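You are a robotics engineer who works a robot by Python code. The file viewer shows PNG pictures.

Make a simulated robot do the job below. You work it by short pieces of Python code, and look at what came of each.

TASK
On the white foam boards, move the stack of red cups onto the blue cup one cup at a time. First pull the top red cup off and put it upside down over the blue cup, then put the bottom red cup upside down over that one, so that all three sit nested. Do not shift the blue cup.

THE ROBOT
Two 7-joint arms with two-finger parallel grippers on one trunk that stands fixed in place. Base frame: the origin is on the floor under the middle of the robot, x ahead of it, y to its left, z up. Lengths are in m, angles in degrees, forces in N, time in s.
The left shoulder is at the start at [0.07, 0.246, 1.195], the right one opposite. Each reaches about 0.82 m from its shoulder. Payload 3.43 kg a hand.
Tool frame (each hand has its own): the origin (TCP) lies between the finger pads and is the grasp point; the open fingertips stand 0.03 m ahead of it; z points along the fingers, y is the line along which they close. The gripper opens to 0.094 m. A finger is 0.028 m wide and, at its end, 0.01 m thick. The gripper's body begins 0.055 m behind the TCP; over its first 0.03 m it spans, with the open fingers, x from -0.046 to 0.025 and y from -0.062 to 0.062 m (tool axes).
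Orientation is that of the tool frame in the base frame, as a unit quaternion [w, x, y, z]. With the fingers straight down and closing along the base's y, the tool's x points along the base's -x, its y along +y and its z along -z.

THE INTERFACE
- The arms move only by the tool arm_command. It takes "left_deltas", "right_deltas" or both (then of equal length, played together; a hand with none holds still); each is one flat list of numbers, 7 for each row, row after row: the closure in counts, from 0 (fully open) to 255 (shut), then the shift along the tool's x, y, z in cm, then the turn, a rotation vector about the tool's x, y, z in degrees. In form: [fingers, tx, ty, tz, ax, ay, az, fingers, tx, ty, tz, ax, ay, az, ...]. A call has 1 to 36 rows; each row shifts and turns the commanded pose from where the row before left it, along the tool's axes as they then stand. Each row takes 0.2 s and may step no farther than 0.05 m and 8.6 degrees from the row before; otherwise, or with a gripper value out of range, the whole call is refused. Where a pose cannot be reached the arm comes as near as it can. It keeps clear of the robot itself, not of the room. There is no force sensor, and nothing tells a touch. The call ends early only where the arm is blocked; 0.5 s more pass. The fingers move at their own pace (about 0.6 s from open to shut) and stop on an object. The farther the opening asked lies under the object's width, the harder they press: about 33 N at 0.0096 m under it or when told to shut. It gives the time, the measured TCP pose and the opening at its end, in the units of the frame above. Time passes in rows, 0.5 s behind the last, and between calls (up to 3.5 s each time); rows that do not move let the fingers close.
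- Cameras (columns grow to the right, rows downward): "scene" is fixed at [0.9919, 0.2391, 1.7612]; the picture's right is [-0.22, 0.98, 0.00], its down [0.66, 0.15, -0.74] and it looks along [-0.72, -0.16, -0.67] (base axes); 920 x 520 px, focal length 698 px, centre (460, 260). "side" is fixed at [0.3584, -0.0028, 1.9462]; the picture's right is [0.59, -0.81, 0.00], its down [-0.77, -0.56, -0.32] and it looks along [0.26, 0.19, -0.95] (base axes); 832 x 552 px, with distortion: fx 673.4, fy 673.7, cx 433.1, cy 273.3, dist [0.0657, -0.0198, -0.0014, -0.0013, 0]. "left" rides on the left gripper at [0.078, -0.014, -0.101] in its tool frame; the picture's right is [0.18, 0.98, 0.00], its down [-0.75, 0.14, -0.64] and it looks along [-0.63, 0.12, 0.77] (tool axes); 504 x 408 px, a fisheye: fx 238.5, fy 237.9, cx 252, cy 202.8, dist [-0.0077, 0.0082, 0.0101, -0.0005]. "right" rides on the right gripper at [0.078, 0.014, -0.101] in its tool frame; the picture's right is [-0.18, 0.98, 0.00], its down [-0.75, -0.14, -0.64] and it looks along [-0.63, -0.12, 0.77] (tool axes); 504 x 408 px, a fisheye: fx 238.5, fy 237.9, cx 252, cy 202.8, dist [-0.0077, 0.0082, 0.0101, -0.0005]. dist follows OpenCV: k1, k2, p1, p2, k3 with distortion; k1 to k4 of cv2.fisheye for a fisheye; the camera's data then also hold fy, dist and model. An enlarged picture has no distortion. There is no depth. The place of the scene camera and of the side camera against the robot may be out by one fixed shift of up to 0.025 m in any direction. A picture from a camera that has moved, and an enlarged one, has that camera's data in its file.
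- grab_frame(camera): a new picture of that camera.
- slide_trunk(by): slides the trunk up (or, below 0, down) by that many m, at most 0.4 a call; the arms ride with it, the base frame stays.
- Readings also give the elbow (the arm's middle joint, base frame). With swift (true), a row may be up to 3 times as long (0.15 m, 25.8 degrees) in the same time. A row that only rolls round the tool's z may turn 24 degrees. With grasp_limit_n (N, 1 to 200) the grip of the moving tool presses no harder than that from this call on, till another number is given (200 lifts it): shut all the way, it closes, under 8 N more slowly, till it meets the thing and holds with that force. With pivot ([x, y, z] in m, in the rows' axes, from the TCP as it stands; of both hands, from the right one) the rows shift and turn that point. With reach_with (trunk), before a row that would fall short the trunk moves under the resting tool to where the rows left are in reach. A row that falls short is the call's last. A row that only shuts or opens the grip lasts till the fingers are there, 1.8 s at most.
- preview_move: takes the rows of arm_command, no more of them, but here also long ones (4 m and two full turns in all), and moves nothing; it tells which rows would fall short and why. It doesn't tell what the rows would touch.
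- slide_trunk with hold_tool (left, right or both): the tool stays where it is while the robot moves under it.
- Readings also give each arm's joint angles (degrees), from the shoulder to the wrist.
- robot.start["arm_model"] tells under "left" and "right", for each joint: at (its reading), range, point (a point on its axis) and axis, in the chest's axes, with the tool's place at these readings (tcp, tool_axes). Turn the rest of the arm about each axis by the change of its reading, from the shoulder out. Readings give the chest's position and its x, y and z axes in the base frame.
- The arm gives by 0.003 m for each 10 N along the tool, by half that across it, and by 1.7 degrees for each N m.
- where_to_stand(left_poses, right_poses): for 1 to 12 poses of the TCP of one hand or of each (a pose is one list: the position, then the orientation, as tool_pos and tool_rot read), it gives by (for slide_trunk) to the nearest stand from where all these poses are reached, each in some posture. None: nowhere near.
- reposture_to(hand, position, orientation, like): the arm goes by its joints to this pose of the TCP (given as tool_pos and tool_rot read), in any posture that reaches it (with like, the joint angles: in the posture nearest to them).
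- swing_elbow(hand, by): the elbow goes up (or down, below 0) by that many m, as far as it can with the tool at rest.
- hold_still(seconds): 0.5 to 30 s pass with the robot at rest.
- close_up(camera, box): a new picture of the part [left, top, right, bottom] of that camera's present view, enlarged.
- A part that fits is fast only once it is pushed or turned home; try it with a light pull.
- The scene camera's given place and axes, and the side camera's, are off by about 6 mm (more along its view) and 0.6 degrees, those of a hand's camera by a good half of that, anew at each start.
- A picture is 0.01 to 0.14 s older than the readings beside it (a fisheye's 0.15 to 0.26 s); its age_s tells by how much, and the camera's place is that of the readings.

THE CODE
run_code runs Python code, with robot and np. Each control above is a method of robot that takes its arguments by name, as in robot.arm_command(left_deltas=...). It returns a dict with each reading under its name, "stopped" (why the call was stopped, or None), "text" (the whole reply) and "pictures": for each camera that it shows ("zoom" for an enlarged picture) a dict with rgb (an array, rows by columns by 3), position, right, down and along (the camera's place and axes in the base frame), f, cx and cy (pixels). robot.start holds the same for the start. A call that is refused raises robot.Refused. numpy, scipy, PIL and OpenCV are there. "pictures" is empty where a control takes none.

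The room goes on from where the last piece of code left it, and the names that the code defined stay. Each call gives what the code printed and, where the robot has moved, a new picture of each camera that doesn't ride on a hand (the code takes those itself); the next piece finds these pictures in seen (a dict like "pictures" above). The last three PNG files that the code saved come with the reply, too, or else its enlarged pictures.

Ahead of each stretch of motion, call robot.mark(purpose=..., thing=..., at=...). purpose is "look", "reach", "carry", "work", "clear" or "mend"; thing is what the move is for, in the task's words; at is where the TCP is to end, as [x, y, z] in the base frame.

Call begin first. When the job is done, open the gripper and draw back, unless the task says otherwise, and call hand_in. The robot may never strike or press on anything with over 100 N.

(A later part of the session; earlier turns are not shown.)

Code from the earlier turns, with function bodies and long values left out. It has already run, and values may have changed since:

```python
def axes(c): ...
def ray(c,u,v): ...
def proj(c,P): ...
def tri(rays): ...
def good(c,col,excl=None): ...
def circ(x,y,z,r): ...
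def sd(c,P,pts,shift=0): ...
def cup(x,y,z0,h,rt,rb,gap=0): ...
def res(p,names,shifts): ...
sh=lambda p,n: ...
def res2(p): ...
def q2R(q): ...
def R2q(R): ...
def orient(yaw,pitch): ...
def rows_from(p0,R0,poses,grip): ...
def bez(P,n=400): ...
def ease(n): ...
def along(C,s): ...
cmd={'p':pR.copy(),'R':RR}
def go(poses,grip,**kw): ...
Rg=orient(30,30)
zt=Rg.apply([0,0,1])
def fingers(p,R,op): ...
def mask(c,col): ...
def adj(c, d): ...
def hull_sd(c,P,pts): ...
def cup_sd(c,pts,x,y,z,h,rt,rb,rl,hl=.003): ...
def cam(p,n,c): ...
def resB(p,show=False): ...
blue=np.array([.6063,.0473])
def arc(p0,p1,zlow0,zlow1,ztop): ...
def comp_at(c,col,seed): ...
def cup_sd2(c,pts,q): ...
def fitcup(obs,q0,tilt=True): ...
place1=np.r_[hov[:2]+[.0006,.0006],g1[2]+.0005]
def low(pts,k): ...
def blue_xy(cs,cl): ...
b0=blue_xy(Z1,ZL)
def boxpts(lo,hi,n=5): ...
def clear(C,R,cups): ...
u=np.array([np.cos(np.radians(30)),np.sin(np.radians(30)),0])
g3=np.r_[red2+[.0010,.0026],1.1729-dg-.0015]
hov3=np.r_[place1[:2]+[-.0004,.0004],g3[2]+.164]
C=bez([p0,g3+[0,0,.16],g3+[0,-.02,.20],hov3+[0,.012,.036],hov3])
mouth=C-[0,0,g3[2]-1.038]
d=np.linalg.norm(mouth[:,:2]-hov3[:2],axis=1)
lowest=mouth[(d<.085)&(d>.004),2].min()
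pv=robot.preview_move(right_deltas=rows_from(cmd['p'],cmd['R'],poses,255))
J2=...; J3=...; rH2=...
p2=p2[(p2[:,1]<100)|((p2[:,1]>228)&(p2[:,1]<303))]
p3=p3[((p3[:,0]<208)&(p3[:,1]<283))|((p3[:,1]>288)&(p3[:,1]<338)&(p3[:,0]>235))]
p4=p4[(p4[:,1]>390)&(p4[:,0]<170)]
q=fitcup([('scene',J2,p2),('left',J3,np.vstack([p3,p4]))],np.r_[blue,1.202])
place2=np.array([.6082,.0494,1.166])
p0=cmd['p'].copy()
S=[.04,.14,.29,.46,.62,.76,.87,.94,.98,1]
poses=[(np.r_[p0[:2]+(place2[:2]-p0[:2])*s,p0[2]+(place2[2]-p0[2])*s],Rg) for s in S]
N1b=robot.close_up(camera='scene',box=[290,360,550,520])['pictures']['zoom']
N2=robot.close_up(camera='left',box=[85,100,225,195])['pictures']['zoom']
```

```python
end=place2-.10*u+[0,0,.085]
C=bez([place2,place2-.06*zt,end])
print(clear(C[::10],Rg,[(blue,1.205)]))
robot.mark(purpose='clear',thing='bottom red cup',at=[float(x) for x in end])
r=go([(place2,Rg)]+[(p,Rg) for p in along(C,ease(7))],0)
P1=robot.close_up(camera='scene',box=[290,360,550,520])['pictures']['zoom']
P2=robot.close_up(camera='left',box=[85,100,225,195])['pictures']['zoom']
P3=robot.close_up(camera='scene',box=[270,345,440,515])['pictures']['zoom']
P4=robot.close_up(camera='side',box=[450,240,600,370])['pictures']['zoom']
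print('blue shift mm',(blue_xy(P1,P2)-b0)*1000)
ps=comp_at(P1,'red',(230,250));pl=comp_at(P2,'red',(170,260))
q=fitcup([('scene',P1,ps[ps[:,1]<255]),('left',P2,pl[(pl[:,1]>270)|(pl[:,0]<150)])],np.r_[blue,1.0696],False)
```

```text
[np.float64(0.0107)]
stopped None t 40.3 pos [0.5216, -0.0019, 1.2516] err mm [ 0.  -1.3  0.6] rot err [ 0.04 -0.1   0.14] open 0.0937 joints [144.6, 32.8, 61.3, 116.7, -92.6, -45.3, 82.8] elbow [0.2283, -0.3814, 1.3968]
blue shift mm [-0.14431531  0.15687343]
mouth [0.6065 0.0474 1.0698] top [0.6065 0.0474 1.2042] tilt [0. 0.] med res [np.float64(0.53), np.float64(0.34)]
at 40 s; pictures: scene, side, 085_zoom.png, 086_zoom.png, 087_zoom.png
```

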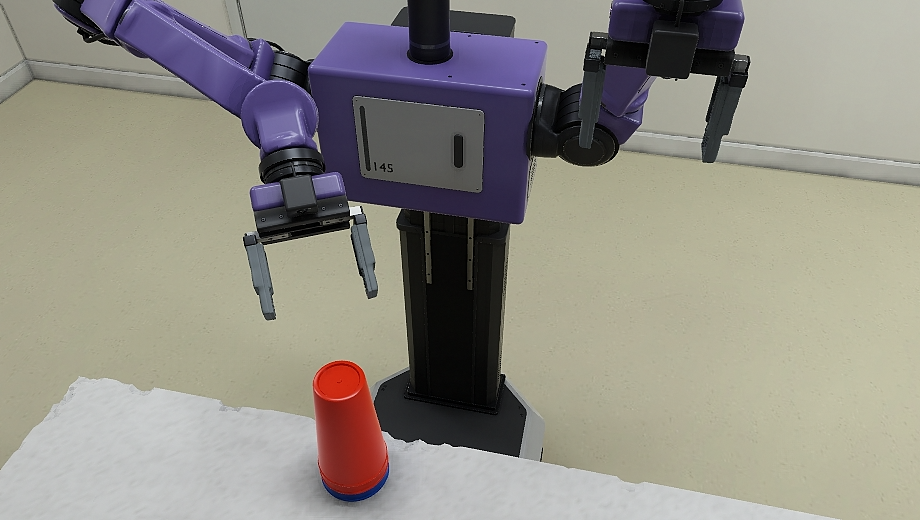

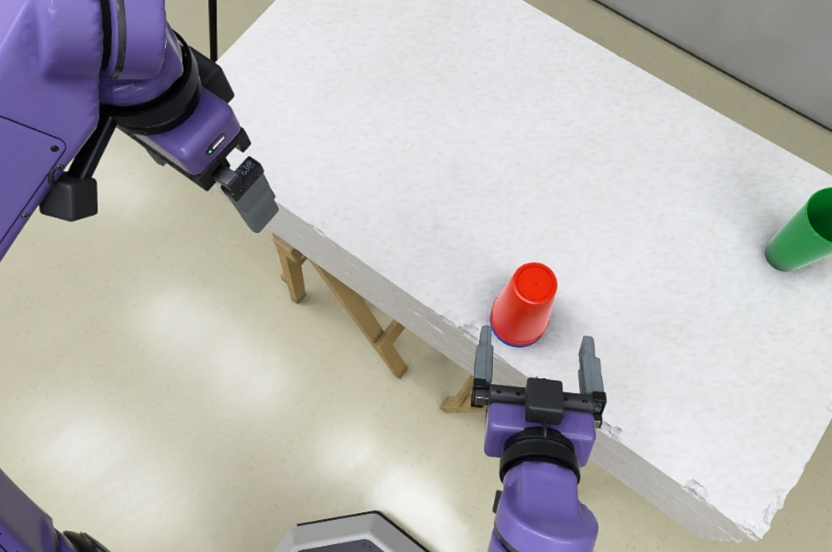

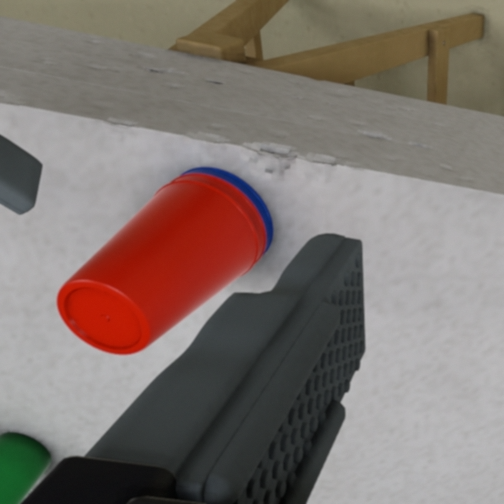

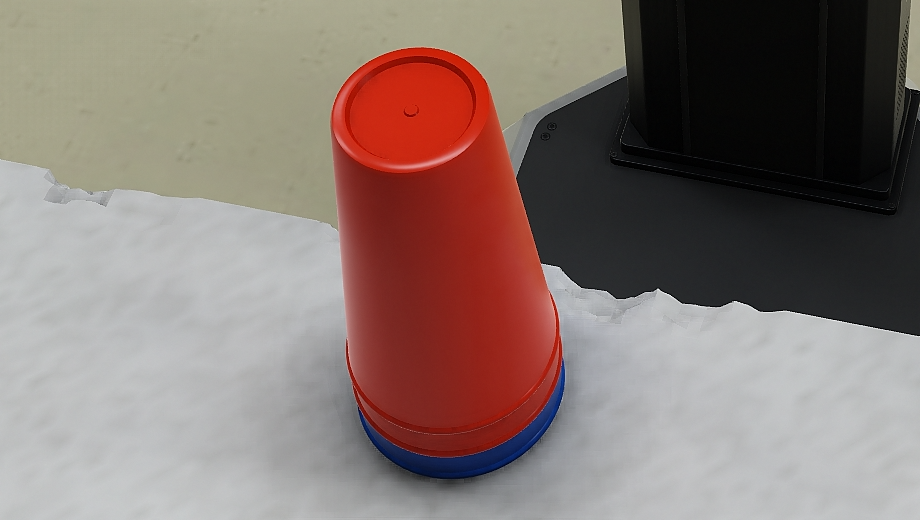

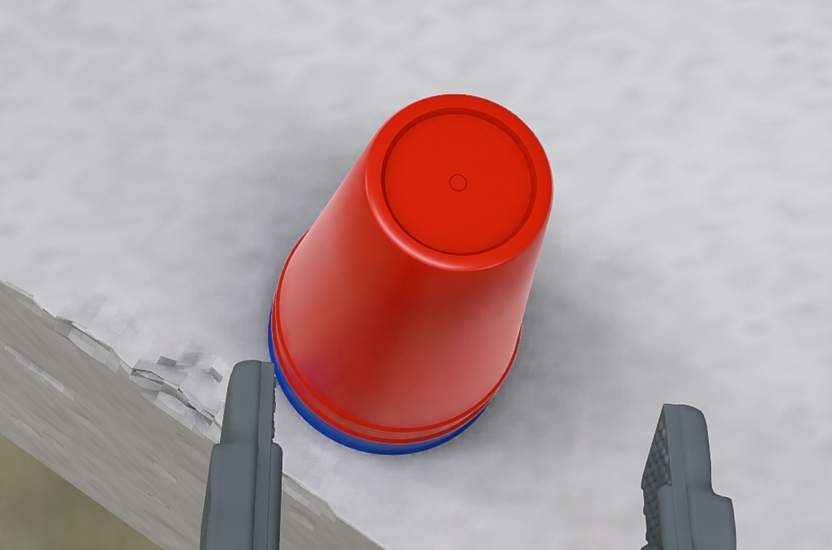

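Request:
hand_in()

```text
Handed in.
```

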